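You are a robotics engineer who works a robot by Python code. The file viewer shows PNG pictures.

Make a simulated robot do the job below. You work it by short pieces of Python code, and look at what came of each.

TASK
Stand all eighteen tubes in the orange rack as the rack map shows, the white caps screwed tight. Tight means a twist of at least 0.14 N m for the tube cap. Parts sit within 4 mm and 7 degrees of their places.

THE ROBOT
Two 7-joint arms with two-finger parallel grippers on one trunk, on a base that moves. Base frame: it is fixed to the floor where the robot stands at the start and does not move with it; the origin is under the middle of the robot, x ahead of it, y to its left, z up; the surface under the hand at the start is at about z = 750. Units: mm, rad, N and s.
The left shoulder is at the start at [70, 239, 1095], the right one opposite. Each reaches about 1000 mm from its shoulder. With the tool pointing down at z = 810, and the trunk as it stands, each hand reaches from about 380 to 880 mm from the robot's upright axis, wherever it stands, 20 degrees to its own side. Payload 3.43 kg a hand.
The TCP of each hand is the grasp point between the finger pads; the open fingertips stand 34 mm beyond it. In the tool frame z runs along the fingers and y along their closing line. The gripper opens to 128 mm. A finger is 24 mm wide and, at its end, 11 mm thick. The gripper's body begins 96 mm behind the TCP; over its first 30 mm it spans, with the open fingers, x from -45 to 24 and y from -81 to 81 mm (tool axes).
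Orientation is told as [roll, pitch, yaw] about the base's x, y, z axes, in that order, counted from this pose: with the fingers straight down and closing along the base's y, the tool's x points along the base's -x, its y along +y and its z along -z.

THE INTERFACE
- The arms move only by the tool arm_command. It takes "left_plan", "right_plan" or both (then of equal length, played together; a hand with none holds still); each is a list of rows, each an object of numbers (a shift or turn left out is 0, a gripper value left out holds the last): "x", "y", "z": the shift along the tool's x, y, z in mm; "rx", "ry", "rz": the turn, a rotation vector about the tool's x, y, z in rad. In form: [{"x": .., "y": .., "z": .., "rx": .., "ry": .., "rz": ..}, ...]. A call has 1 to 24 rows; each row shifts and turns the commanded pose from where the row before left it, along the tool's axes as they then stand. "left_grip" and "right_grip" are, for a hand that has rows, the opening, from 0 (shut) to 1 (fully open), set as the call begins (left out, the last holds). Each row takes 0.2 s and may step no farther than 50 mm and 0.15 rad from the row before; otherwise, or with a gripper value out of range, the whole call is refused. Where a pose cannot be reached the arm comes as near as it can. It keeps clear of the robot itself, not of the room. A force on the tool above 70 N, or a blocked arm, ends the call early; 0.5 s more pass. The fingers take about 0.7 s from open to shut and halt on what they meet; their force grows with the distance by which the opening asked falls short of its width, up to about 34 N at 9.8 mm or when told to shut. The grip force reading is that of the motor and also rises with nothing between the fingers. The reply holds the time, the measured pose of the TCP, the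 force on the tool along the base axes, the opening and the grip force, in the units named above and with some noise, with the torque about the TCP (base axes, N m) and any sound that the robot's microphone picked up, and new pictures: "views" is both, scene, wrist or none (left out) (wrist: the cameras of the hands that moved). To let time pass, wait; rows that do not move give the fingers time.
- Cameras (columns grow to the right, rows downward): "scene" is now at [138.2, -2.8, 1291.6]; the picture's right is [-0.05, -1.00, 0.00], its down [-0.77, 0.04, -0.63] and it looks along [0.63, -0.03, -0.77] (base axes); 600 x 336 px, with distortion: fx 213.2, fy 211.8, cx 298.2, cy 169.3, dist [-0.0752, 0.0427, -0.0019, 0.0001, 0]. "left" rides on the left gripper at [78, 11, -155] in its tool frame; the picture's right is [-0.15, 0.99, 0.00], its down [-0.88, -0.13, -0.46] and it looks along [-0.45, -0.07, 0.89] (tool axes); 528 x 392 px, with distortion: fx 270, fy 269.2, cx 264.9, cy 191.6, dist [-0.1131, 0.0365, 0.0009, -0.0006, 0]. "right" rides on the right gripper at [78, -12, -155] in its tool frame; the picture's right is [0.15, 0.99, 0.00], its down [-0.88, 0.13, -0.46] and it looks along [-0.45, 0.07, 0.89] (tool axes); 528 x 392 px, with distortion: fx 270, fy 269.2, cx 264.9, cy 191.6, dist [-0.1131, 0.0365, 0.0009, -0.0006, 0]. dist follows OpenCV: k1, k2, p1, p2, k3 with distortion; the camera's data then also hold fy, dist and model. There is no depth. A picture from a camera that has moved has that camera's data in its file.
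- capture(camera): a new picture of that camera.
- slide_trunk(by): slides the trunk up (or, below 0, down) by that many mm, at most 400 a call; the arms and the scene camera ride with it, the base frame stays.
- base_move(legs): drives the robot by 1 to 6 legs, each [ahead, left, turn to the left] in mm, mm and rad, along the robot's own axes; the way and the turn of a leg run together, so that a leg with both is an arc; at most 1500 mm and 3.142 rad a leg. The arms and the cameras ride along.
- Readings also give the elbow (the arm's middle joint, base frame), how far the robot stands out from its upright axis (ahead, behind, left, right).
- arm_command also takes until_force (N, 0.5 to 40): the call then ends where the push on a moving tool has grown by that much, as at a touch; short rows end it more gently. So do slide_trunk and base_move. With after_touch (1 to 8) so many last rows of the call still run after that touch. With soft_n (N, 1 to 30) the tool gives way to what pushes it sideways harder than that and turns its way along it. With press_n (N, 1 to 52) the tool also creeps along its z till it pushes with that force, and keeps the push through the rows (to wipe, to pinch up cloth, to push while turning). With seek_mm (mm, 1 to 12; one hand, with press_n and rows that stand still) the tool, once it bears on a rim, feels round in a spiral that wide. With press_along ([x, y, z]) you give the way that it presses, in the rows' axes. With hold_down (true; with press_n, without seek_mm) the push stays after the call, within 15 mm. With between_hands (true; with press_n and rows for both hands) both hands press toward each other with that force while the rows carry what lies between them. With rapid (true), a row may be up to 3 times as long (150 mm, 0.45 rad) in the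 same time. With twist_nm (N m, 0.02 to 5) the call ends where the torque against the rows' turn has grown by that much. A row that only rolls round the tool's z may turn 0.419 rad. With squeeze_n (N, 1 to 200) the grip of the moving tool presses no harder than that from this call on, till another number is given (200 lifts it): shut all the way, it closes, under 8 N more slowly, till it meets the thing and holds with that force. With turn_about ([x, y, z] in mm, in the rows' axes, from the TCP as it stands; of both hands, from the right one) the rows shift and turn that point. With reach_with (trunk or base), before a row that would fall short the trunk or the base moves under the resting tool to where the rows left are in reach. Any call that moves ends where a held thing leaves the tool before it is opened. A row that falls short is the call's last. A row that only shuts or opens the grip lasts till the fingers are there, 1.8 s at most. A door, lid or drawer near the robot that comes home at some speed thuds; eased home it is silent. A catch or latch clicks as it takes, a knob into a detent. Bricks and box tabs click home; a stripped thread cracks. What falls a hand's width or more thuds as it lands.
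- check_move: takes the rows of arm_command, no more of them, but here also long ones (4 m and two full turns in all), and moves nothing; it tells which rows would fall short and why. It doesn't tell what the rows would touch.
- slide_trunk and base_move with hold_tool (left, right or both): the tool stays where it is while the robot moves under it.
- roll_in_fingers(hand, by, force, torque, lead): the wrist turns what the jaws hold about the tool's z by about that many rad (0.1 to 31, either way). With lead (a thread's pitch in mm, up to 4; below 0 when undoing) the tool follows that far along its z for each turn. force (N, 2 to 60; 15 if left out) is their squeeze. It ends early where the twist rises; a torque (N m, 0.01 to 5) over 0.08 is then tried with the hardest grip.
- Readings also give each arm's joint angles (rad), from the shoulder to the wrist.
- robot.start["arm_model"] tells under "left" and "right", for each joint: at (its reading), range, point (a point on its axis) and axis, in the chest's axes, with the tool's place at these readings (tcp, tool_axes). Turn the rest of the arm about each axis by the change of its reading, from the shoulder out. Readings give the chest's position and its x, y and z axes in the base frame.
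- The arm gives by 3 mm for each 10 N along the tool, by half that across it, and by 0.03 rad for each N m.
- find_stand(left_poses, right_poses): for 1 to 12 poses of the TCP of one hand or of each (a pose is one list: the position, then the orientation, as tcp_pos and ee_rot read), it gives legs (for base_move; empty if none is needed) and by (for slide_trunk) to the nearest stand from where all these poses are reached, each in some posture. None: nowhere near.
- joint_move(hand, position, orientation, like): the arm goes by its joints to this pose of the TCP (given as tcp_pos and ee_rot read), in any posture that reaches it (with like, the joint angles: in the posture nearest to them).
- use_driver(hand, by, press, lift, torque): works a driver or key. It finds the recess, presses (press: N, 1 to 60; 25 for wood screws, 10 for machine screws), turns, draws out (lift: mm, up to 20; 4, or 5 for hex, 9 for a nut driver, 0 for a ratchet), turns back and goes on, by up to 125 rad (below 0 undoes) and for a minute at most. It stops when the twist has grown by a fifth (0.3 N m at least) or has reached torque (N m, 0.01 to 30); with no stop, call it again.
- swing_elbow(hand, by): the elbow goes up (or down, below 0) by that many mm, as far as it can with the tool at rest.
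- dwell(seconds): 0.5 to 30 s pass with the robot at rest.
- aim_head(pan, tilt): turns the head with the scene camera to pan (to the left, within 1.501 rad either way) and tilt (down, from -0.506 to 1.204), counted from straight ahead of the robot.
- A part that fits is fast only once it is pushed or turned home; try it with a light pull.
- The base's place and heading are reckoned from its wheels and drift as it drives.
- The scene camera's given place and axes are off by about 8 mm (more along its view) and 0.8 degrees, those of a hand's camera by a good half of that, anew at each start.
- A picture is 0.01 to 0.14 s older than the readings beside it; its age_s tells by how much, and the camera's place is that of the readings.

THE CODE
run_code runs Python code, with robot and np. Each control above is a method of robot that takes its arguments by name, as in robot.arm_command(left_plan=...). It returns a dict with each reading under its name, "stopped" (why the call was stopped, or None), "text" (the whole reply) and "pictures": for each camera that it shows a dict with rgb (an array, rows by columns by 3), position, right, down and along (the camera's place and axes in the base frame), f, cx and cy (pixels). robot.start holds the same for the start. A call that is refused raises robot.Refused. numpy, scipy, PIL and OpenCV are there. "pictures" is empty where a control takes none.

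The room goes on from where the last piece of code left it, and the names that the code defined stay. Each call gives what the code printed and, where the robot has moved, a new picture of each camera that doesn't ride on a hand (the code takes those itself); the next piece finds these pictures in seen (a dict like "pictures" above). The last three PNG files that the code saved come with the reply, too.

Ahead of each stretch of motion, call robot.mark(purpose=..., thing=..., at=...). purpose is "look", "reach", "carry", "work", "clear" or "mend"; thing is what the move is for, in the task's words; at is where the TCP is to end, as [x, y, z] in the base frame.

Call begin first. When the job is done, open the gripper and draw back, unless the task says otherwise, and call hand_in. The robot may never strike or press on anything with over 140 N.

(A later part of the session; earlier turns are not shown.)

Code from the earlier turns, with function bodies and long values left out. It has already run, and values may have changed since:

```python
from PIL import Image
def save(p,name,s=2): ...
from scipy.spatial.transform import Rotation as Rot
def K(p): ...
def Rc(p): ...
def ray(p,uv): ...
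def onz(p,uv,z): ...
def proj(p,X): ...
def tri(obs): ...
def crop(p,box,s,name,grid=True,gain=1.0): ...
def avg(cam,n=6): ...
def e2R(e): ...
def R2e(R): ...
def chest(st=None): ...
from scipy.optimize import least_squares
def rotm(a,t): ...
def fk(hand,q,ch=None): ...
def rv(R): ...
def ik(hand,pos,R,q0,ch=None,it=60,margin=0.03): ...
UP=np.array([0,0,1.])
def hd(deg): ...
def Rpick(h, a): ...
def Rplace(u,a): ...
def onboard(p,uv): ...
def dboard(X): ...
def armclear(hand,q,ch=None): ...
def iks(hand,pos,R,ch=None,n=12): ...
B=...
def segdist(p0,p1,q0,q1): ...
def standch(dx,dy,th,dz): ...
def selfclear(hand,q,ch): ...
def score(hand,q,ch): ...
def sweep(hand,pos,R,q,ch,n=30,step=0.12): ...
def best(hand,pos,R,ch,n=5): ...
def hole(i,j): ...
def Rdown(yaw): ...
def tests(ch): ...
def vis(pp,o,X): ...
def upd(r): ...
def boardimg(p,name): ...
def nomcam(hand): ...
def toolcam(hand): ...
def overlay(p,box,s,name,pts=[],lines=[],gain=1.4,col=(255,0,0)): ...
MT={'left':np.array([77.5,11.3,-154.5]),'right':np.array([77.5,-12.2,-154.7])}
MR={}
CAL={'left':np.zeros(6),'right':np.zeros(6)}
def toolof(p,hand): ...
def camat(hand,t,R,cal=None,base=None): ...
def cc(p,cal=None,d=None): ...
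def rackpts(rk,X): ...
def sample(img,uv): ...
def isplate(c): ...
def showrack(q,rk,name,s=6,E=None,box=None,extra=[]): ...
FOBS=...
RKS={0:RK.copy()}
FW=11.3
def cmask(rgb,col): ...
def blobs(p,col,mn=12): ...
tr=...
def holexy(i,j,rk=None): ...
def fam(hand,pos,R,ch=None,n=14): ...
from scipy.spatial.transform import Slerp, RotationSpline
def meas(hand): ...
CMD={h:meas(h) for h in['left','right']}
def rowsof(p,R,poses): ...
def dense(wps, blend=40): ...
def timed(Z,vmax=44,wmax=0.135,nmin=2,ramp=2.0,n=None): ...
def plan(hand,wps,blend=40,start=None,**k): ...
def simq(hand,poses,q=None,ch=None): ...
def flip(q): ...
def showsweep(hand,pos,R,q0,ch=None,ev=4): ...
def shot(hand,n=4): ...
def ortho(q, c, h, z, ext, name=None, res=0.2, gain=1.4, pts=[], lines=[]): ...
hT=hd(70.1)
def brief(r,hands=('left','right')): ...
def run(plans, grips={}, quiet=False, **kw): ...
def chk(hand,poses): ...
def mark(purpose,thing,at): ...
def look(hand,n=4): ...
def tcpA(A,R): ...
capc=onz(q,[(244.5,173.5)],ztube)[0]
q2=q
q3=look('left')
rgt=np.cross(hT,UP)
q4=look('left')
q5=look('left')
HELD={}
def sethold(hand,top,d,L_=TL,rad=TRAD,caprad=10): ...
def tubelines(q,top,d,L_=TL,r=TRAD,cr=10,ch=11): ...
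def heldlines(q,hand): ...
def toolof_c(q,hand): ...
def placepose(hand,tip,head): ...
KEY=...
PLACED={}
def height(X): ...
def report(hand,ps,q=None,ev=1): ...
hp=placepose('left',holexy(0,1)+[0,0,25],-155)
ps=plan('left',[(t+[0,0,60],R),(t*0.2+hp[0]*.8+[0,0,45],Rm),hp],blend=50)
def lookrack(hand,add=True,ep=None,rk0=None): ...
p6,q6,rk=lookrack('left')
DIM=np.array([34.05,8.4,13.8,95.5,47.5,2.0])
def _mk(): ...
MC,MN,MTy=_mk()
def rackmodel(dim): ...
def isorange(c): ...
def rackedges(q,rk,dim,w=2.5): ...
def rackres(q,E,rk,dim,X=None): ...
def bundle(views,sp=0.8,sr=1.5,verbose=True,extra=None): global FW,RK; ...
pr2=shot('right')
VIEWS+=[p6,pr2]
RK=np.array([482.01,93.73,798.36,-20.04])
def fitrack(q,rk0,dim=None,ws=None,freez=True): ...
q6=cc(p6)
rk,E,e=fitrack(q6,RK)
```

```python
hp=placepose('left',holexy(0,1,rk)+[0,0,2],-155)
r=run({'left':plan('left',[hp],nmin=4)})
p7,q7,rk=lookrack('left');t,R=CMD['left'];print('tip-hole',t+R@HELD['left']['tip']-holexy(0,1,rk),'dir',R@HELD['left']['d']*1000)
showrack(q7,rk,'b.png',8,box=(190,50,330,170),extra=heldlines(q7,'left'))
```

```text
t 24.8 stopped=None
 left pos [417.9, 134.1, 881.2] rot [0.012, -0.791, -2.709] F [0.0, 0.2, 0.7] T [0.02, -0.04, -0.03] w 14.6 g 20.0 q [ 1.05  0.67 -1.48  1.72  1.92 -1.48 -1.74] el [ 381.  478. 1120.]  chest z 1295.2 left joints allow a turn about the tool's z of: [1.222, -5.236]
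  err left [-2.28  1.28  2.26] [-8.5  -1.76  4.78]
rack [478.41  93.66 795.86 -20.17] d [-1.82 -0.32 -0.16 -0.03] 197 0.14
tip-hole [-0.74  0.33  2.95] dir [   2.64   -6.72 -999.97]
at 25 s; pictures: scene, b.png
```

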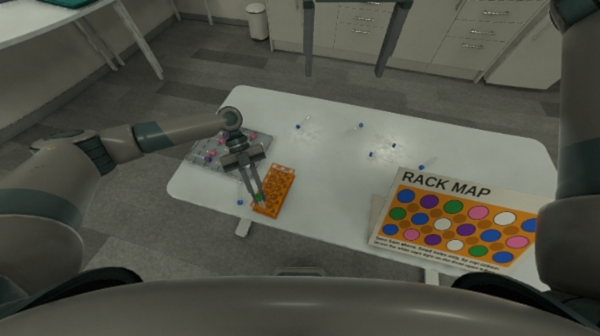

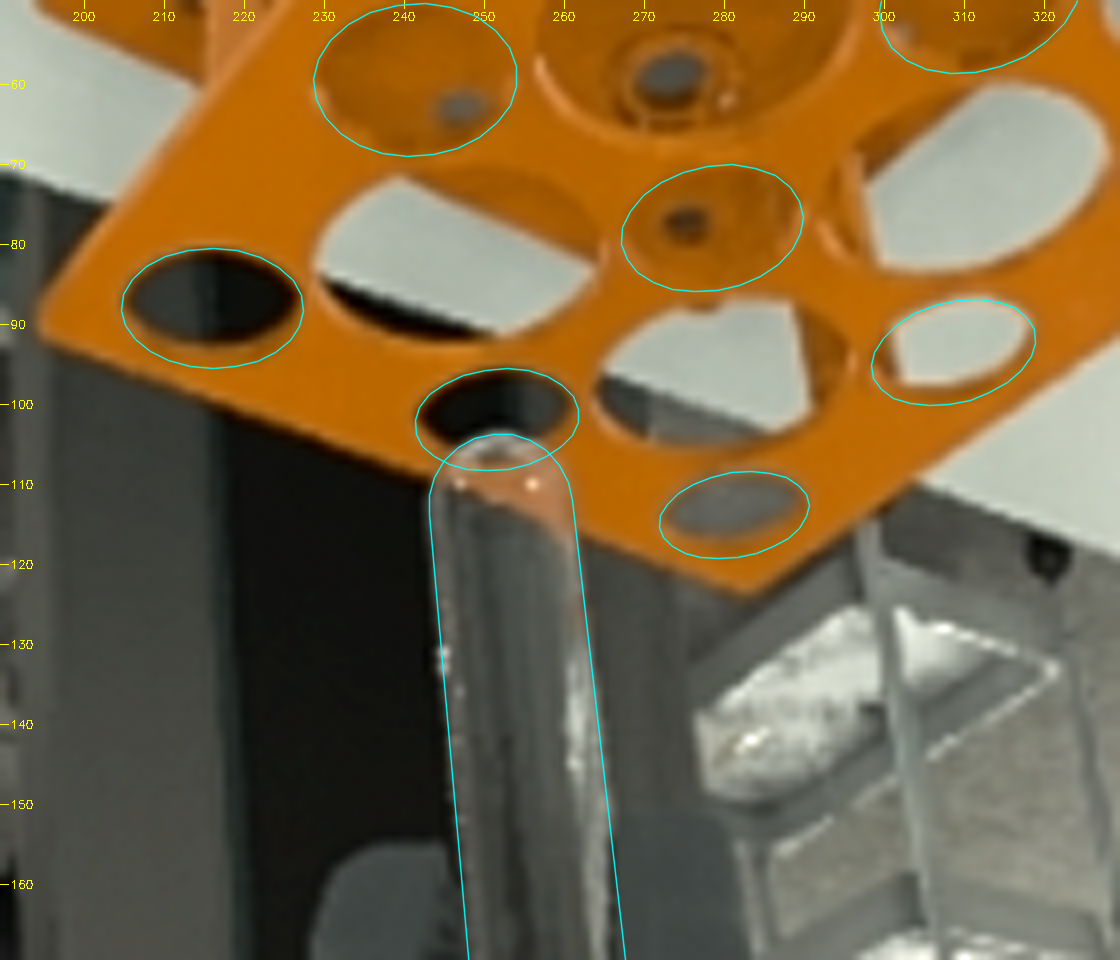

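```python
t,R=CMD['left'];H_=HELD['left'];hx=holexy(0,1,rk)
zs=[796,792,788,783,778,773,768,764,761.5]+list(np.arange(760,748,-1.2))
ps=[(np.r_[hx[:2],z]-R@H_['tip'],R) for z in zs]
r=run({'left':ps},until_force=2.5)
t,R=meas('left');print('tip',t+R@H_['tip'])
p8,q8,rk=lookrack('left');t,R=CMD['left'];print('tip-hole',t+R@H_['tip']-holexy(0,1,rk),'dir',R@H_['d']*1000)
showrack(q8,rk,'b.png',5,box=(170,50,370,240),extra=heldlines(q8,'left'))
```

```text
t 26.1 stopped=stopped in row 4 (left hand): the force on the tool changed by as much as was asked; the commanded pose now lies on the row's line, as far along as the tool got
 left pos [417.8, 134.2, 872.3] rot [0.015, -0.794, -2.71] F [0.1, -0.5, 0.7] T [-0.04, 0.03, 0.01] w 14.6 g 19.9 q [ 1.04  0.67 -1.48  1.7   1.92 -1.48 -1.76] el [ 379.  480. 1116.]  chest z 1295.1 left joints allow a turn about the tool's z of: [1.222, -5.236] stopped in row 4 (left hand): the force on the tool changed by as much as was asked; the commanded pose now lies on the row's line, as far along as the tool got
  err left [0. 0. 0.] [0. 0. 0.]
tip [396.2  123.03 791.48]
rack [477.82  94.23 795.98 -19.87] d [-2.42  0.25 -0.05  0.27] 202 0.12
tip-hole [ 0.4   0.18 -5.18] dir [   1.06   -9.62 -999.95]
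at 26 s; pictures: scene, b.png
```

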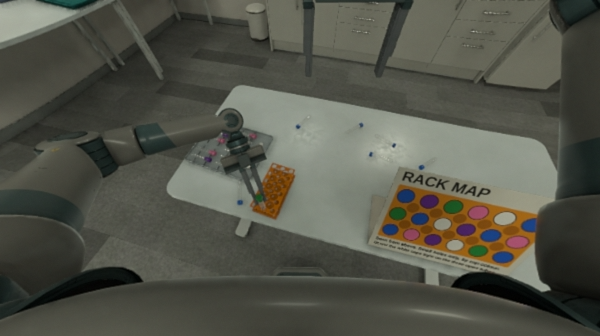

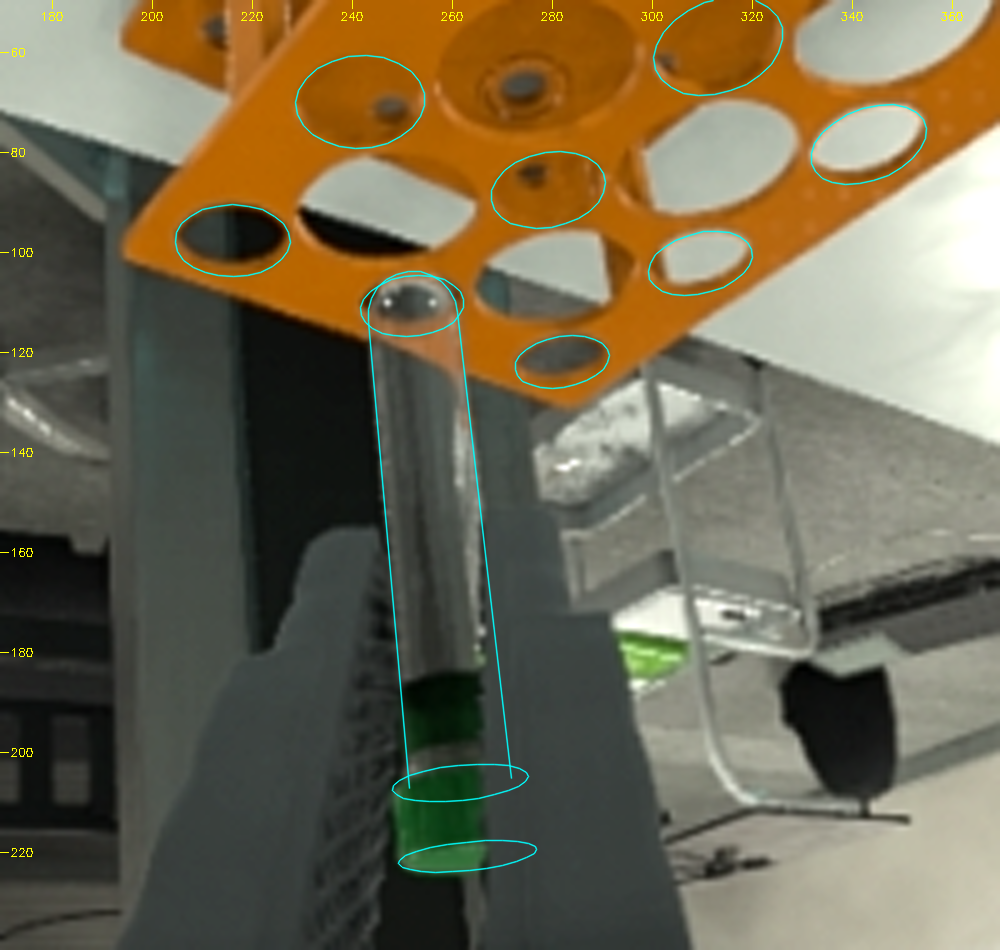

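```python
t,R=CMD['left']
ps=[(t-[0,0,0.75*k],R) for k in(1,2,3,4,4,4,4)]
r=run({'left':ps},until_force=7)
print(r['text'][:600])
p9,q9,rk=lookrack('left');t,R=CMD['left'];print('tip-hole',t+R@H_['tip']-holexy(0,1,rk),'dir',R@H_['d']*1000)
a=overlay(q8,(225,85,285,135),10,'b.png',gain=1.5);b=overlay(q9,(225,85,285,135),10,'b.png',gain=1.5);Image.fromarray(np.hstack([a,b])).save('b.png')
```

```text
t 27.7 stopped=None
 left pos [417.6, 134.4, 872.0] rot [0.012, -0.796, -2.713] F [-1.0, 0.5, 5.3] T [-0.08, 0.16, 0.03] w 14.6 g 19.7 q [ 1.04  0.66 -1.48  1.7   1.92 -1.49 -1.76] el [ 378.  479. 1117.]  chest z 1294.8 left joints allow a turn about the tool's z of: [1.222, -5.236]
  err left [-1.6  -0.1   3.34] [-0.96  3.82 -3.87]
t: 27.7
left_tcp_pos: [417.6, 134.4, 872.0]
left_ee_rot: [0.012, -0.796, -2.713]
left_contact_force: [-1.0, 0.5, 5.3]
left_mean force: [-0.58, 0.1, 4.43]
left_wrist_torque: [-0.08, 0.16, 0.03]
left_gripper_width: 14.6
left_grasp_force: 19.7
left_joint angles: [1.04, 0.665, -1.484, 1.698, 1.918, -1.487, -1.763]
left_elbow: [378.4, 479.2, 1117.0]
right_tcp_pos: [514.1, -87.1, 1266.0]
right_ee_rot: [-0.003, 0.002, 0.0]
right_contact_force: [-0.2, -0.1, -0.4]
right_mean force: [0.24, 0.08, -0.12]
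right_wrist_torque: [-0.02, 0.03, -0.02]
right_gripper_width: 128.2
right_grasp_force: 0.0
right_joint
rack [477.57  93.7  795.48 -20.46] d [-2.66 -0.28 -0.55 -0.32] 200 0.18
tip-hole [ 0.28 -0.01 -5.48] dir [  -2.41   -9.67 -999.95]
at 28 s; pictures: scene, b.png
```

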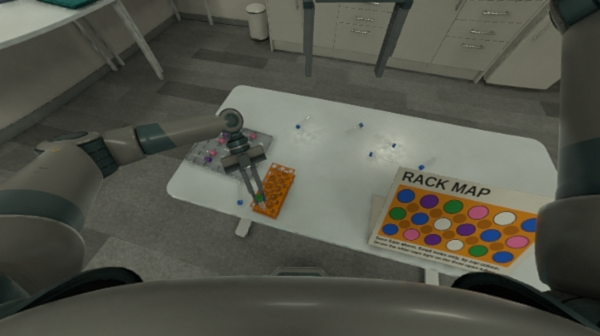

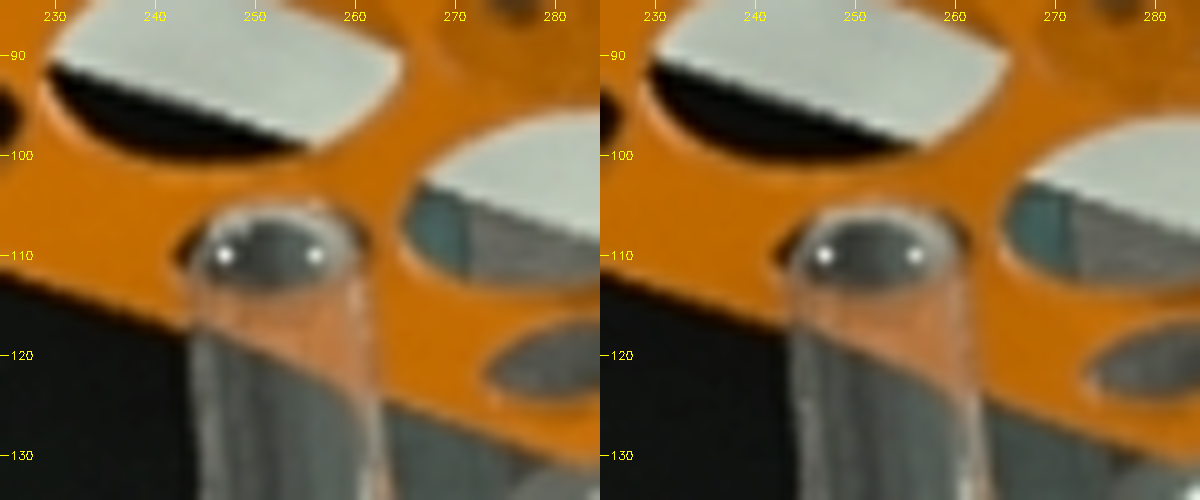

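```python
def recal(q,hand='left'):
    return q
q3n=cc(dict(q3,position=q3['position']))  # placeholder, replaced below
def retool(q,hand,oldcal):
    M=MR[hand]@Rot.from_rotvec(oldcal[3:]/1000).as_matrix().T;R=Rc(q).T@M;t=np.array(q['position'])-R@(MT[hand]+oldcal[:3]);return camat(hand,t,R,None,q),t,R
oc=np.array([-1.46,6.68,-3.97,8.06,1.65,-2.76])
Q={k:retool(v,'left',oc) for k,v in dict(q2=q2,q3=q3,q4=q4,q5=q5).items()}
ims=[ortho(Q[k][0],capc,hT,762,e,res=.125) for k in['q3'] for e in[(-90,90,70,105),(-90,90,-15,30)]]
ims+=[ortho(Q[k][0],capc,hT,762,e,res=.125) for k in['q2'] for e in[(-90,90,70,105),(-90,90,-15,30)]]
Image.fromarray(np.vstack(ims)).save('a.png')
for k in Q:print(k,Q[k][0]['position'],(Q[k][0]['position']-capc)@hT,(Q[k][0]['position']-capc)@rgt)
CV=[cc(p,None,p['d']) for p in VIEWS[:4]]
print(tri([(CV[0],(185.8,175)),(CV[1],(414.5,201)),(CV[2],tr['pu1'])]),tri([(CV[0],(248.2,165)),(CV[1],(469.5,207.8)),(CV[2],tr['pu2'])]),tri([(CV[1],(398,189.7)),(CV[2],tr['c1'])]))
for z in(760,762,764):print(z,np.linalg.norm(np.diff(onz(CV[2],[tr['pu2'],tr['g3']],z),axis=0))/5)
obs=[]
for q_ in CV:
    b=blobs(q_,'blue');uv=proj(q_,np.r_[B['b1'][0],762])[0];d=np.linalg.norm(b[:,:2]-uv,axis=1);obs.append((q_,b[d.argmin(),:2]))
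print(tri(obs))
```

```text
q2 [ 703.65  243.31 1034.6 ] -99.03175454072664 48.617516259028584
q3 [692.16 306.74 980.07] -43.294853484053455 16.219827144205553
q4 [694.16 310.64 954.88] -38.949281361652055 16.76742913108493
q5 [692.64 310.95 956.03] -39.17399094873922 15.236550306288947
(array([640.81, 225.04, 761.47]), [array([ 0.1, -0.1]), array([0., 0.]), array([-0.1,  0. ])]) (array([638.62, 351.09, 760.05]), [array([ 0.1, -0.1]), array([ 0. , -0.1]), array([-0.1,  0.1])]) (array([622.51, 181.95, 761.64]), [array([-0.1,  0.2]), array([-0. , -0.2])])
760 36.15462069425701
762 36.04923333164926
764 35.943845969041504
(array([433.86, 218.9 , 758.02]), [array([0.1, 0.2]), array([ 0. , -0.1]), array([-0.1, -0. ]), array([ 0.1, -0. ])])
at 28 s; pictures: a.png
```

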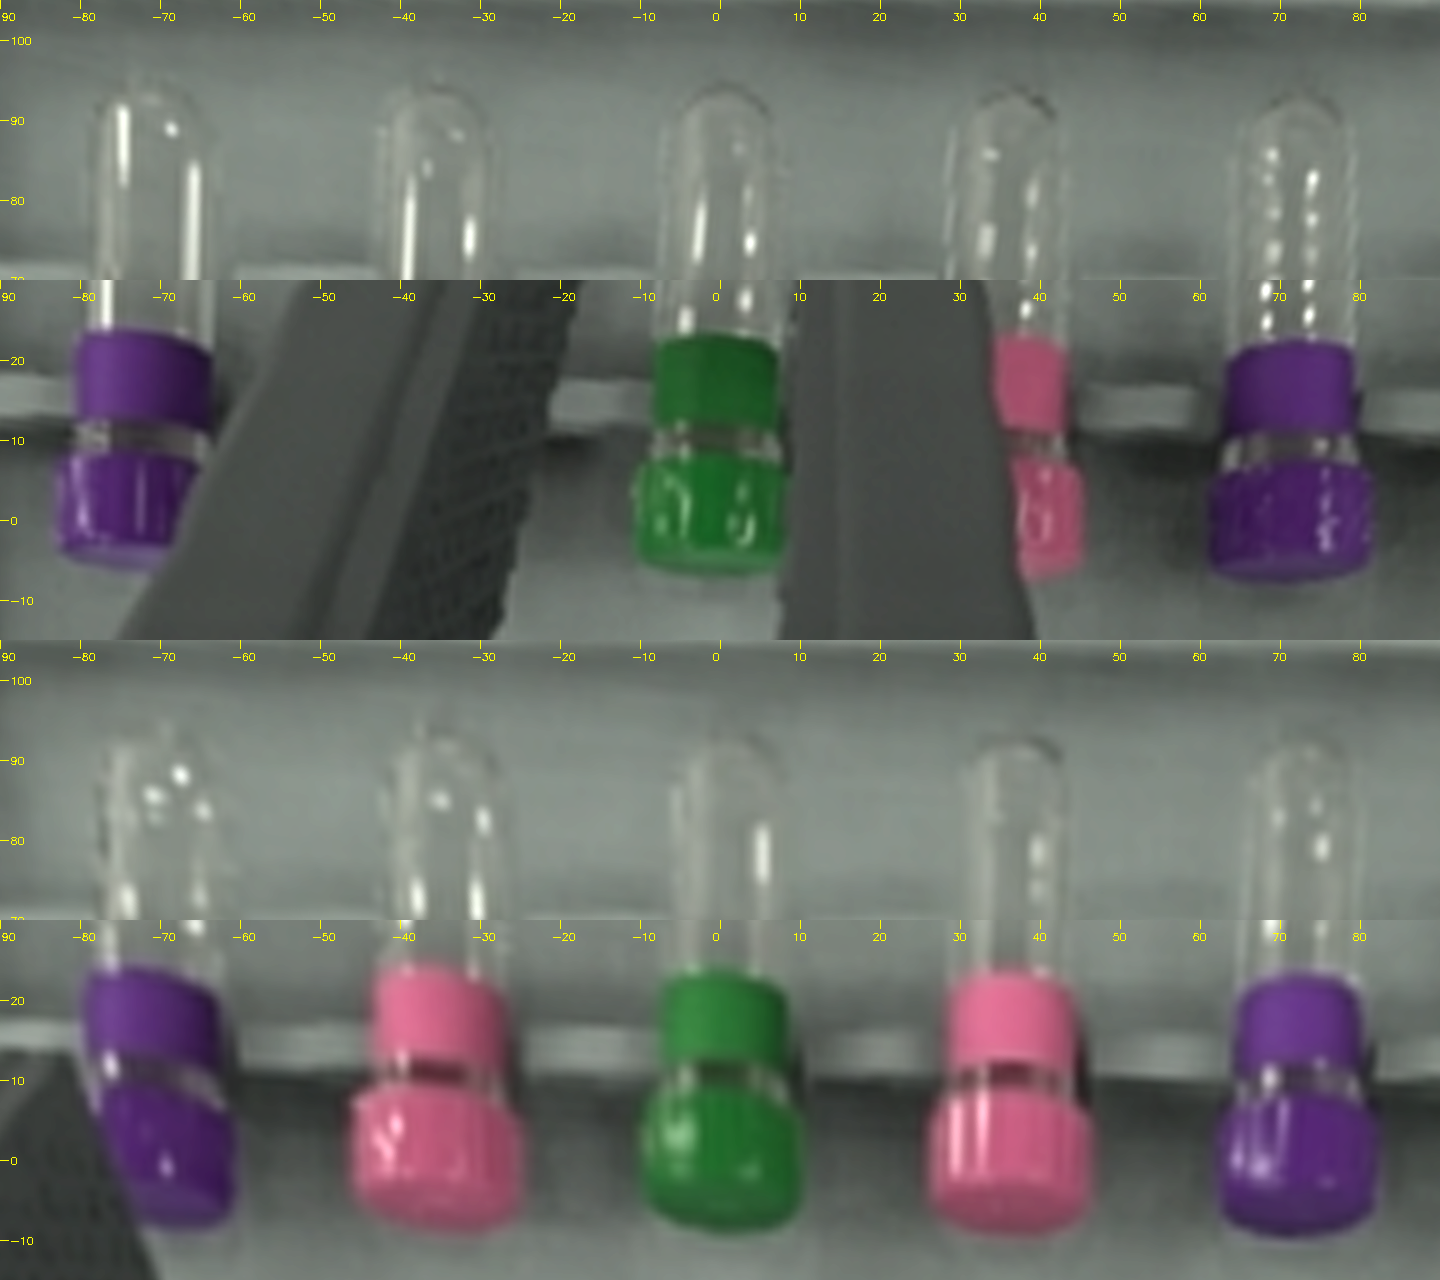

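```python
def feel(hand,n=8,s=0.5):
    F=[];T=[];Fi=[];Pp=[];To=[]
    for k in range(n):
        r=upd(robot.dwell(seconds=s));F.append(r[hand+'_mean force']);T.append(r[hand+'_wrist_torque']);Fi.append(r[hand+'_contact_force']);Pp.append(r[hand+'_tcp_pos'])
    F,T,Pp=np.array(F),np.array(T),np.array(Pp)
    print('F',F.mean(0),F.std(0),'T*1000',T.mean(0)*1000,T.std(0)*1000,'pos',Pp.mean(0),Pp.std(0));return F.mean(0),T.mean(0),Pp.mean(0)
F,T,Pp=feel('left',8)
R=meas('left')[1];rt=R@H_['tip'];rz=rt[2]+5
print('contact offset',(rz*F[0]-T[1]*1000)/F[2]-rt[0],(T[0]*1000+rz*F[1])/F[2]-rt[1],'u',hd(-155))
q9=cc(shot('left',16))
a=overlay(q7,(235,92,270,125),18,'b.png',gain=1.5);b=overlay(q9,(235,92,270,125),18,'b.png',gain=1.5);Image.fromarray(np.hstack([a,b])).save('b.png')
```

```text
F [-0.43  0.17  4.73] [0.19 0.25 0.21] T*1000 [-61.25 167.5   10.  ] [19.65 23.32 16.58] pos [417.64 134.4  872.  ] [0.05 0.   0.  ]
contact offset -6.628134671506931 -4.640906709607194 u [-0.91 -0.42  0.  ]
at 32 s; pictures: scene, b.png
```

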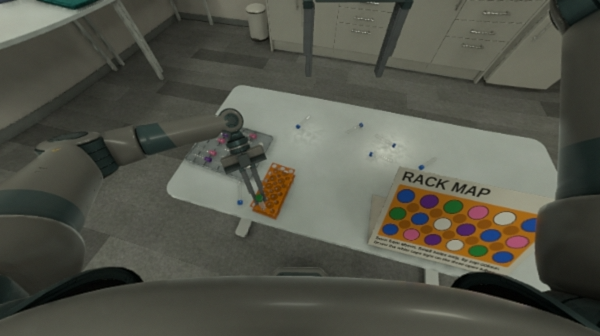

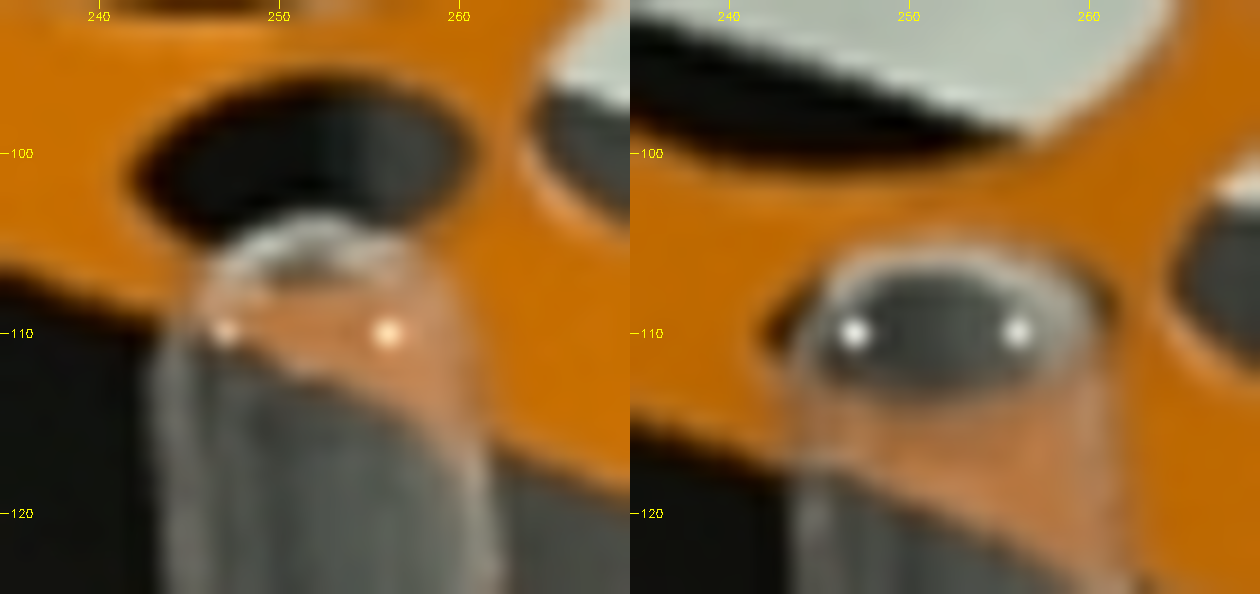

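```python
old=dict(HELD['left'])
_,t5,R5=Q['q5'];CMD['left']=(t5,R5)
sethold('left',np.r_[(capc-5.0*hT)[:2],760.6],hT,L_=100)
H_=HELD['left']
overlay(q9,(225,90,295,240),7,'b.png',lines=heldlines(q9,'left'),col=(0,255,255))
p9,q9,rk=lookrack('left');t,R=CMD['left'];print('tip-hole',t+R@H_['tip']-holexy(0,1,rk),'dir',R@H_['d']*1000)
```

```text
{'top': array([-32.24,   0.  ,   6.87]), 'd': array([0.73, 0.  , 0.68]), 'L': 100, 'r': 7.5, 'cr': 10, 'tip': array([40.86,  0.  , 75.1 ]), 'a': np.float64(46.97607119244451)} sA 33.7869070230499 depth 5.580808789302235
rack [477.5   93.6  795.52 -20.55] d [-2.74 -0.38 -0.51 -0.4 ] 202 0.21
tip-hole [-0.19 -0.29 -6.44] dir [  25.88    3.4  -999.66]
at 32 s; pictures: b.png
```

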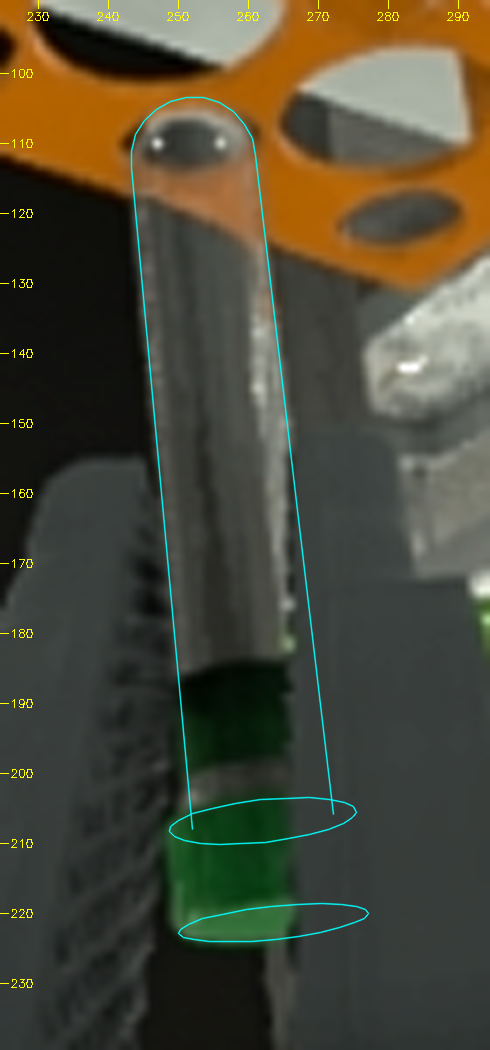

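```python
t,R=CMD['left'];tip=t+R@H_['tip']
CMD['left']=(t-[0,0,2.7],R)
u=hd(-155)
p1=placepose('left',tip+[0,0,2.5]-1.3*u,-155)
mark('mend','green-capped tube',p1[0]-[0,0,40])
zs=[0,0,-2,-4,-6.5,-10,-15,-20,-25,-28]+list(np.arange(-29.5,-45,-1.2))
ps=[(p1[0]+[0,0,z],p1[1]) for z in zs][:24]
r=run({'left':ps},until_force=3)
t,R=meas('left');print('tip',t+R@H_['tip'])
p10,q10,rk=lookrack('left');t,R=CMD['left'];print('tip-hole',t+R@H_['tip']-holexy(0,1,rk),'dir',R@H_['d']*1000)
showrack(q10,rk,'b.png',5,box=(170,50,370,240),extra=heldlines(q10,'left'))
```

```text
t 36.8 stopped=stopped in row 22 (left hand): the force on the tool changed by as much as was asked; the commanded pose now lies on the row's line, as far along as the tool got
 left pos [421.3, 135.5, 833.8] rot [0.001, -0.815, -2.704] F [-0.2, 0.2, -0.2] T [-0.01, -0.01, 0.0] w 14.6 g 19.9 q [ 0.99  0.63 -1.49  1.6   1.89 -1.49 -1.83] el [ 377.  467. 1096.]  chest z 1294.7 left joints allow a turn about the tool's z of: [1.222, -5.236] stopped in row 22 (left hand): the force on the tool changed by as much as was asked; the commanded pose now lies on the row's line, as far along as the tool got
  err left [0. 0. 0.] [0. 0. 0.]
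tip [397.22 124.15 752.56]
rack [479.05  93.88 795.76 -20.51] d [-1.19 -0.1  -0.27 -0.37] 229 0.18
tip-hole [  1.07   0.33 -43.19] dir [   6.47    2.88 -999.97]
at 37 s; pictures: scene, b.png
```

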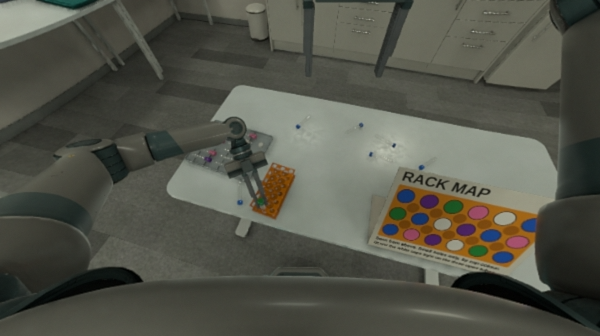

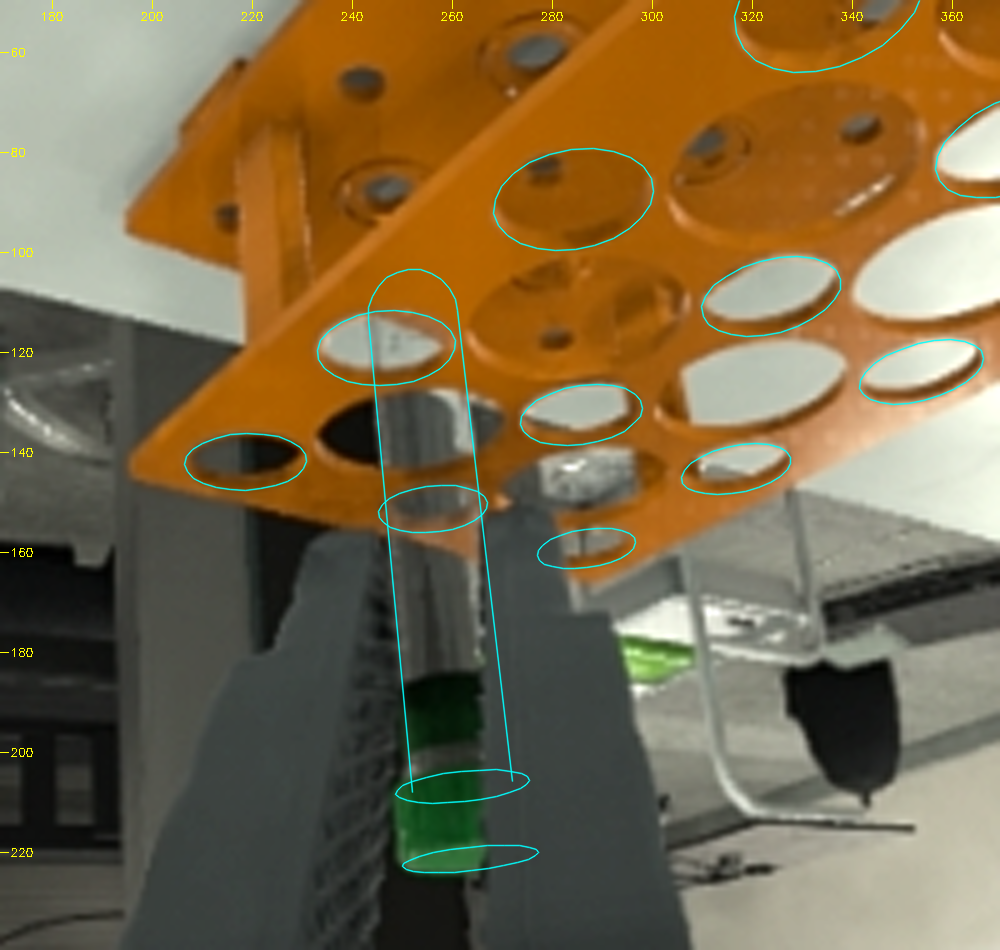

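```python
SEAT=43.3
ims=[ortho(q_,np.array([433.9,218.9]),hd(9),758,(-30,30,-20,120),res=.16) for q_ in[CV[0],CV[1],cc(pr2,None,pr2['d'])]]
Image.fromarray(np.hstack(ims)).save('a.png')
```

```text
at 37 s; pictures: a.png
```

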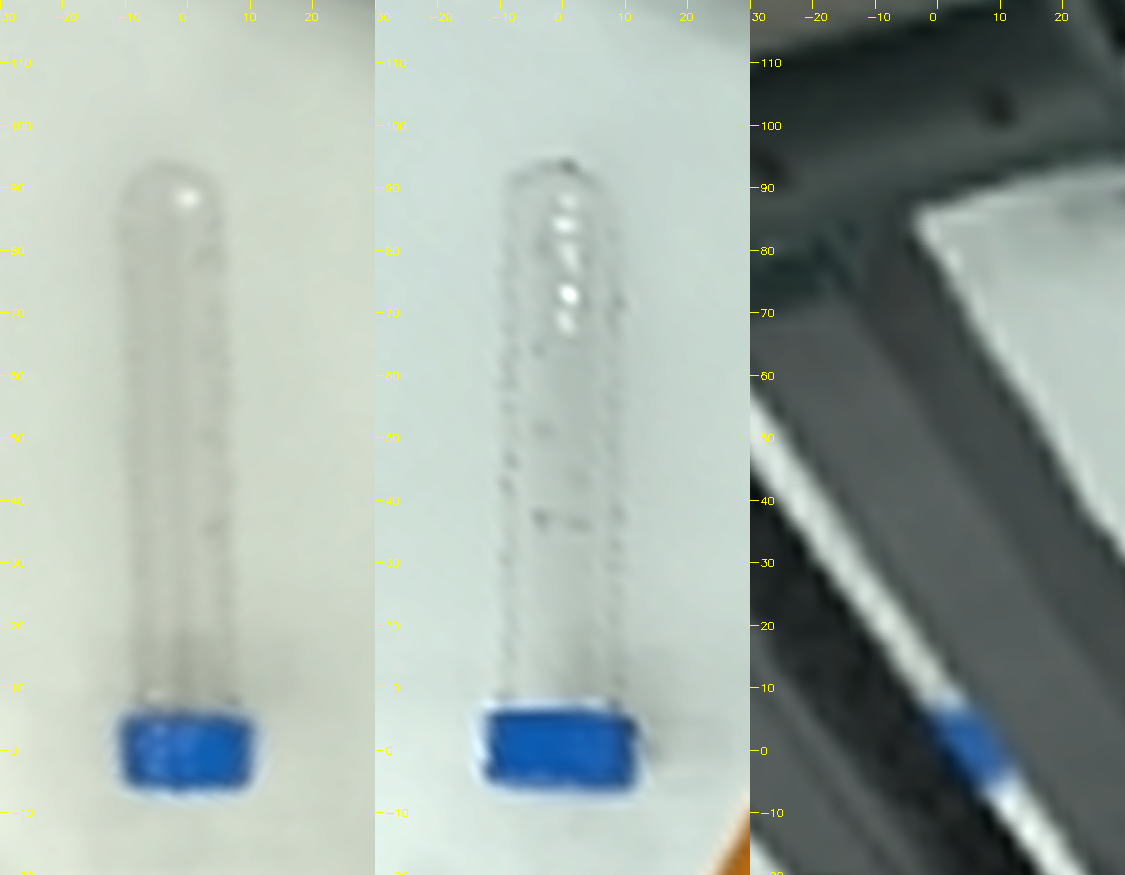

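```python
for ij,uv in [((1,2),(242,65.8)),((0,2),(215.5,93)),((0.5,1.5),(247,87.3)),((1.5,1.5),(276.5,59.8)),((1,1),(279,83.5)),((1,0),(341.5,75))]:
    X=holexy(*ij,rk);zz=np.arange(740,770,.1);P_=proj(q10,np.c_[np.tile(X[:2],(len(zz),1)),zz]);d=np.linalg.norm(P_-uv,axis=1);print(ij,zz[d.argmin()].round(1),d.min().round(1))
print(rk)
```

```text
(1, 2) 752.6 0.3
(0, 2) 752.9 0.7
(0.5, 1.5) 752.0 0.0
(1.5, 1.5) 751.9 0.2
(1, 1) 752.8 0.6
(1, 0) 740.0 37.4
[479.05  93.88 795.76 -20.51]
at 37 s; pictures: none, as the robot has not moved
```

```python
ZT=750.0
RKc=rk.copy()
def pickhover(top,h,a,zsurf,up=30,sA=32):
    R=Rpick(h,a);A=top+sA*h;A=np.r_[A[:2],zsurf+up];return tcpA(A,R),R
hb=hd(10.3);topb=np.array([433.9,218.9,758])-6*hb
hv=pickhover(topb,hb,52,ZT,32)
t,R=CMD['left'];HELD['left']=None;PLACED[(0,1)]='green'
w1=(t-55*R[:,2],R)
Rm=Slerp([0,1],Rot.from_matrix([R,hv[1]]))([0.7]).as_matrix()[0]
ps=[(t,R)]*2+plan('left',[w1,(np.array([462,205,875.]),Rm),hv],blend=50)
report('left',ps);print(chk('left',ps)['text'])
```

```text
0 [424. 135. 834.] fing    5 body   82 True [ 0.99  0.62 -1.49  1.57  1.9  -1.5  -1.85] board 347 self 288
 1 [424. 135. 834.] fing    5 body   82 True [ 0.99  0.62 -1.49  1.57  1.9  -1.5  -1.85] board 347 self 288
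 2 [431. 139. 841.] fing  -31 body   90 True [ 1.    0.62 -1.48  1.56  1.91 -1.51 -1.86] board 353 self 295
 3 [453. 150. 864.] fing   35 body  114 True [ 1.05  0.63 -1.47  1.54  1.93 -1.56 -1.87] board 368 self 316
 4 [460. 160. 872.] fing   42 body  138 True [ 1.08  0.67 -1.48  1.64  1.84 -1.52 -1.83] board 371 self 315
 5 [461. 167. 873.] fing   41 body  149 True [ 1.11  0.71 -1.5   1.75  1.72 -1.47 -1.77] board 368 self 304
 6 [461. 173. 873.] fing   41 body  159 True [ 1.12  0.74 -1.52  1.86  1.59 -1.43 -1.7 ] board 367 self 293
 7 [461. 180. 873.] fing   48 body  167 True [ 1.14  0.77 -1.54  1.96  1.45 -1.4  -1.63] board 366 self 281
 8 [461. 187. 874.] fing   46 body  173 True [ 1.15  0.79 -1.57  2.05  1.3  -1.4  -1.55] board 366 self 268
 9 [462. 194. 874.] fing   86 body  178 True [ 1.15  0.81 -1.6   2.14  1.14 -1.41 -1.48] board 366 self 254
10 [462. 200. 875.] fing   85 body  171 True [ 1.14  0.82 -1.63  2.22  0.97 -1.43 -1.41] board 367 self 224
11 [460. 206. 868.] fing   78 body   93 True [ 1.11  0.82 -1.67  2.29  0.77 -1.47 -1.35] board 368 self 193
12 [456. 212. 851.] fing   61 body   66 True [ 1.05  0.82 -1.73  2.32  0.54 -1.51 -1.3 ] board 366 self 161
13 [452. 216. 834.] fing   44 body   36 True [ 0.98  0.81 -1.8   2.33  0.3  -1.56 -1.26] board 365 self 130
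14 [449. 220. 820.] fing   32 body   78 True [ 0.93  0.8  -1.85  2.32  0.12 -1.59 -1.23] board 364 self 109
15 [448. 221. 816.] fing   28 body   71 True [ 0.91  0.79 -1.87  2.31  0.06 -1.6  -1.22] board 363 self 102
every row is in reach
at 37 s; pictures: scene
```

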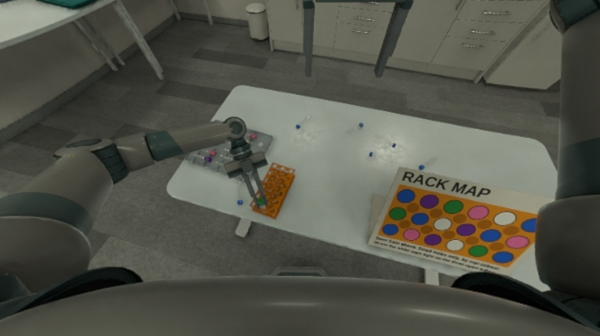

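```python
def boxes(w):
    b=[((-45,-81,-190),(24,81,-96)),((24,-40,-190),(102,40,-135)),((-50,-50,-290),(50,50,-190))]
    for s in(-1,1):
        for th,z0,z1,hw in[(11,12,34,12),(16,-96,12,13)]:
            y=sorted([s*w/2,s*(w/2+th)]);b.append(((-hw,y[0],z0),(hw,y[1],z1)))
    return np.array(b,float)
def tubepts(skip=None):
    a=np.linspace(0,2*np.pi,12,endpoint=False);c=np.c_[np.cos(a),np.sin(a),0*a];X=[]
    for ij in PLACED:
        if ij==skip:continue
        b=holexy(*ij,RKc)
        for z,r_ in[(57,10),(51,10),(46,10),(35,8),(22,8),(10,8)]:X.append(b+r_*c+[0,0,z])
        X.append(b[None]+[0,0,57])
    return np.vstack(X) if X else np.zeros((1,3))
def gap(p,R,w,X):
    Y=(X-p)@R;bx=boxes(w);D=np.linalg.norm(Y[:,None]-np.clip(Y[:,None],bx[:,0],bx[:,1]),axis=2).min(0)
    return D[:3].min(),D[3:].min()
def height(X):
    z=np.full(len(X),ZT);Y=(X-RKc[:3])@rotm([0,0,1],np.radians(RKc[3]))
    z[(np.abs(Y[:,0])<107)&(np.abs(Y[:,1])<57)]=RKc[2]
    z[(z<772)&(X[:,0]>520)&(X[:,1]>130)]=772
    return z
def report(hand,ps,w=24,q=None,ev=1,skip=None):
    qs=simq(hand,ps,q);TP=tubepts(skip)
    for k,((p,R),(qq,ok)) in enumerate(zip(ps,qs)):
        if k%ev and k!=len(ps)-1:continue
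        X=p+KEY@R.T;c=X[:,2]-height(X);s='%2d %s over: fing %3d body %3d; tubes: body %3d fing %3d'%(k,p.round(),c[:4].min(),c[4:].min(),*np.minimum(gap(p,R,w,TP),199))
        if HELD.get(hand):
            H_=HELD[hand];T=p+(H_['top']+np.linspace(0,1,12)[:,None]*(H_['tip']-H_['top']))@R.T
            s+=' | tip %3d, %3d'%(T[-1,2]-height(T[-1:])[0],min(199,np.linalg.norm(T[:,None]-TP[None],axis=2).min()-8))
        print(s,'' if ok else 'IK!',qq.round(1),'board %d self %d'%(armclear(hand,qq,chest())[0],selfclear(hand,qq,chest())))
Ab=topb+32*hb
Rb=Rpick(hd(-3),47)
hv=(tcpA(np.r_[Ab[:2],ZT+32],Rb),Rb)
t,R=CMD['left']
Rm=Slerp([0,1],Rot.from_matrix([R,hv[1]]))([0.7]).as_matrix()[0]
ps=[(t,R)]*2+plan('left',[w1,(np.array([462,218,875.]),Rm),hv],blend=50)
report('left',ps+[(hv[0]-[0,0,30],Rb)],w=30);print(chk('left',ps+[(hv[0]-[0,0,30],Rb)])['text'])
```

```text
0 [424. 135. 834.] over: fing   6 body  85; tubes: body  95 fing   6  [ 1.   0.6 -1.5  1.6  1.9 -1.5 -1.9] board 347 self 288
 1 [424. 135. 834.] over: fing   6 body  85; tubes: body  95 fing   6  [ 1.   0.6 -1.5  1.6  1.9 -1.5 -1.9] board 347 self 288
 2 [431. 139. 841.] over: fing  13 body  93; tubes: body 106 fing   7  [ 1.   0.6 -1.5  1.6  1.9 -1.5 -1.9] board 353 self 295
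 3 [452. 150. 864.] over: fing  35 body 117; tubes: body 139 fing  20  [ 1.   0.6 -1.5  1.5  1.9 -1.6 -1.9] board 368 self 316
 4 [460. 161. 872.] over: fing  42 body 138; tubes: body 149 fing  31  [ 1.1  0.7 -1.5  1.6  1.8 -1.5 -1.9] board 372 self 315
 5 [461. 169. 872.] over: fing  42 body 150; tubes: body 146 fing  35  [ 1.1  0.7 -1.5  1.7  1.7 -1.5 -1.8] board 372 self 306
 6 [461. 176. 873.] over: fing  42 body 161; tubes: body 142 fing  40  [ 1.1  0.7 -1.5  1.8  1.6 -1.4 -1.8] board 372 self 295
 7 [461. 184. 873.] over: fing  50 body 169; tubes: body 138 fing  46  [ 1.1  0.8 -1.5  1.9  1.5 -1.4 -1.7] board 374 self 283
 8 [461. 192. 874.] over: fing  48 body 176; tubes: body 132 fing  53  [ 1.1  0.8 -1.5  2.   1.3 -1.4 -1.7] board 376 self 271
 9 [461. 200. 874.] over: fing  87 body 181; tubes: body 126 fing  60  [ 1.1  0.8 -1.6  2.1  1.2 -1.4 -1.6] board 380 self 259
10 [462. 207. 874.] over: fing  87 body 176; tubes: body 119 fing  66  [ 1.1  0.9 -1.6  2.2  1.  -1.4 -1.6] board 384 self 234
11 [462. 215. 874.] over: fing  86 body 167; tubes: body 110 fing  71  [ 1.1  0.9 -1.6  2.3  0.8 -1.4 -1.6] board 389 self 207
12 [459. 219. 864.] over: fing  76 body 147; tubes: body  91 fing  71  [ 1.   0.9 -1.7  2.3  0.6 -1.4 -1.5] board 390 self 178
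13 [454. 221. 848.] over: fing  61 body 152; tubes: body  66 fing  65  [ 1.   0.9 -1.7  2.4  0.4 -1.4 -1.5] board 388 self 148
14 [449. 223. 831.] over: fing  46 body 129; tubes: body  49 fing  61  [ 0.9  0.9 -1.8  2.4  0.1 -1.4 -1.5] board 386 self 122
15 [446. 224. 819.] over: fing  35 body 110; tubes: body  40 fing  61  [ 0.8  0.9 -1.8  2.3 -0.1 -1.4 -1.5] board 386 self 104
16 [445. 224. 815.] over: fing  31 body 104; tubes: body  38 fing  61  [ 0.8  0.9 -1.8  2.3 -0.1 -1.4 -1.4] board 386 self 99
17 [445. 224. 785.] over: fing   1 body  74; tubes: body  19 fing  61  [ 0.8  0.9 -1.8  2.2 -0.2 -1.3 -1.4] board 383 self 99
every row is in reach
at 37 s; pictures: scene
```

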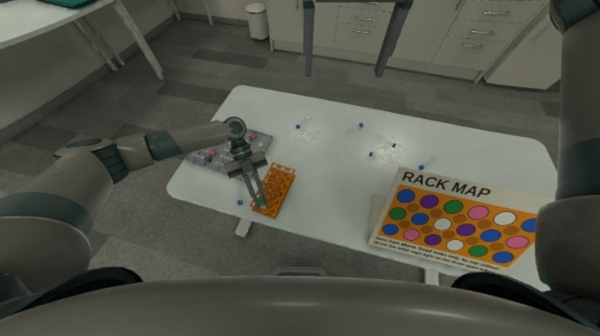

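```python
mark('clear','green-capped tube',ps[4][0])
r=run({'left':ps[:2]},{'left':30},quiet=True)
mark('reach','blue-capped tube beside the rack',hv[0])
r=run({'left':ps[2:]})
q11=look('left')
overlay(q11,(0,0,528,392),2,'a.png')
ortho(q11,np.array([433.9,218.9]),hb,759,(-50,60,-20,130),'b.png',res=.16)
```

```text
t 40.8 stopped=None
 left pos [444.2, 224.9, 815.6] rot [-0.004, 0.746, 3.09] F [0.1, 0.0, -1.4] T [0.0, -0.01, 0.03] w 29.5 g 0.1 q [ 0.77  0.9  -1.78  2.34 -0.14 -1.41 -1.46] el [ 265.  556. 1083.]  chest z 1295.8 left joints allow a turn about the tool's z of: [2.094, -5.76]
  err left [-0.41  0.57  0.99] [3.16 4.33 3.49]
at 41 s; pictures: scene, a.png, b.png
```

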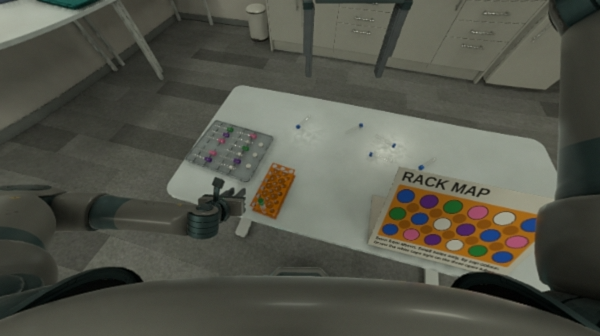

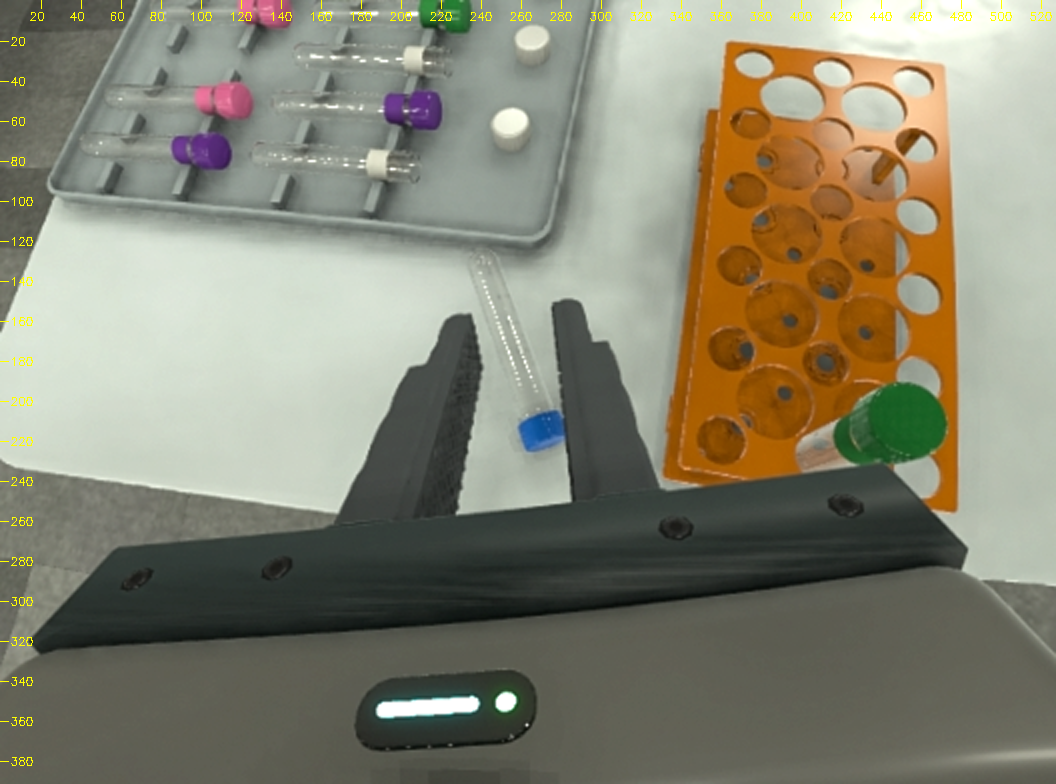

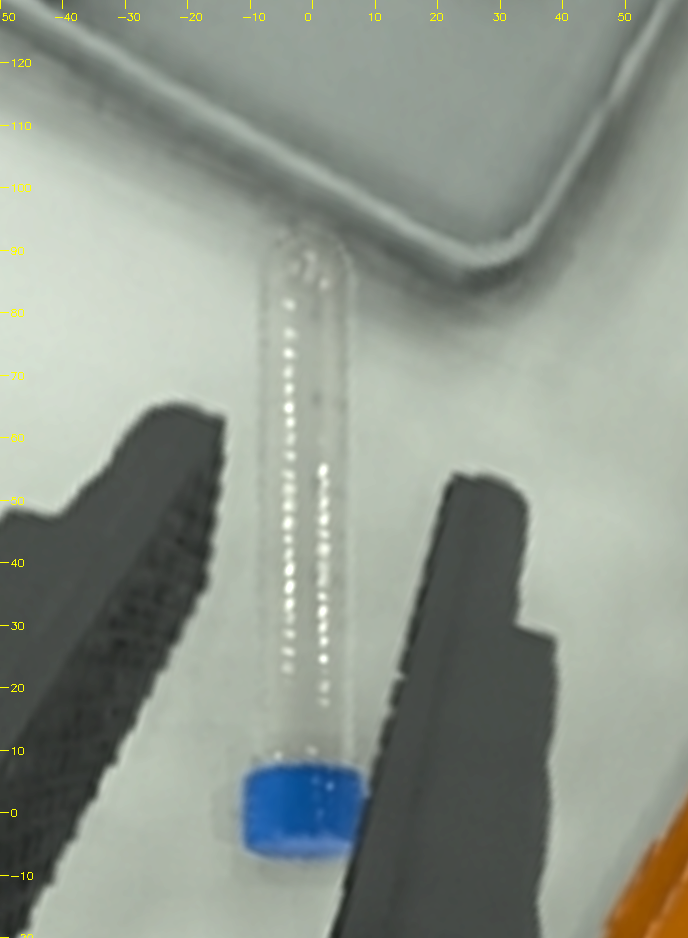

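```python
tc=camat('left',np.zeros(3),np.eye(3))
for uv in[(442,232),(482.5,273),(60,274),(17,322),(480,285)]:
    d=ray(tc,uv)[0];o=tc['position'];print(uv,'x=24:',o+d*(24-o[0])/d[0],'z=-96:',o+d*(-96-o[2])/d[2])
p11=shot('left');p11['ep']=0;rk,E,e=fitrack(q11,RKc);print(rk,len(E),e)
print('green top',onz(q11,[(451.5,209.5)],rk[2]+56.7),holexy(0,1,rk))
RKc=rk.copy()
topb=np.array([433.9,218.9,759])-6.0*hb-1.2*np.cross(hb,UP)
for head in(10.3,6,3):
  for roll in(0,4):
    Rb=rotm(hb,-np.radians(roll))@Rpick(hd(head),47);p=tcpA(np.r_[(topb+33*hb)[:2],ZT+2],Rb)
    Y=(holexy(0,1,rk)+[0,0,57]-p)@Rb
    print(head,roll,gap(p,Rb,30,tubepts()),Y)
```

```text
(442, 232) x=24: [ 24.    61.98 -97.36] z=-96: [ 22.86  62.97 -96.  ]
(482.5, 273) x=24: [  24.     62.31 -114.4 ] z=-96: [  2.69  80.86 -96.  ]
(60, 274) x=24: [ 24.   -59.28 -97.18] z=-96: [ 23.01 -60.73 -96.  ]
(17, 322) x=24: [  24.    -58.94 -115.43] z=-96: [  0.97 -92.59 -96.  ]
(480, 285) x=24: [  24.     59.36 -117.72] z=-96: [ -3.16  81.45 -96.  ]
[481.24  95.53 794.52 -20.19] 196 0.13045530454425613
green top [[402.53 127.13 851.22]] [400.86 125.08 794.52]
10.3 0 (np.float64(0.13204111200903412), np.float64(46.76108852777821)) [  0.73  87.6  -90.8 ]
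10.3 4 (np.float64(8.085508908030647), np.float64(52.74637001833615)) [ -3.6   94.33 -86.16]
6 0 (np.float64(7.5430200693065395), np.float64(52.127405120000816)) [  5.7   93.07 -86.18]
6 4 (np.float64(15.069963418966209), np.float64(58.09583884234826)) [  1.73  99.78 -81.19]
3 0 (np.float64(12.114851049793991), np.float64(55.59589918170562)) [  9.33  96.58 -82.79]
3 4 (np.float64(19.991034781995577), np.float64(61.532666629527014)) [  5.62 103.26 -77.56]
at 41 s; pictures: none, as the robot has not moved
```

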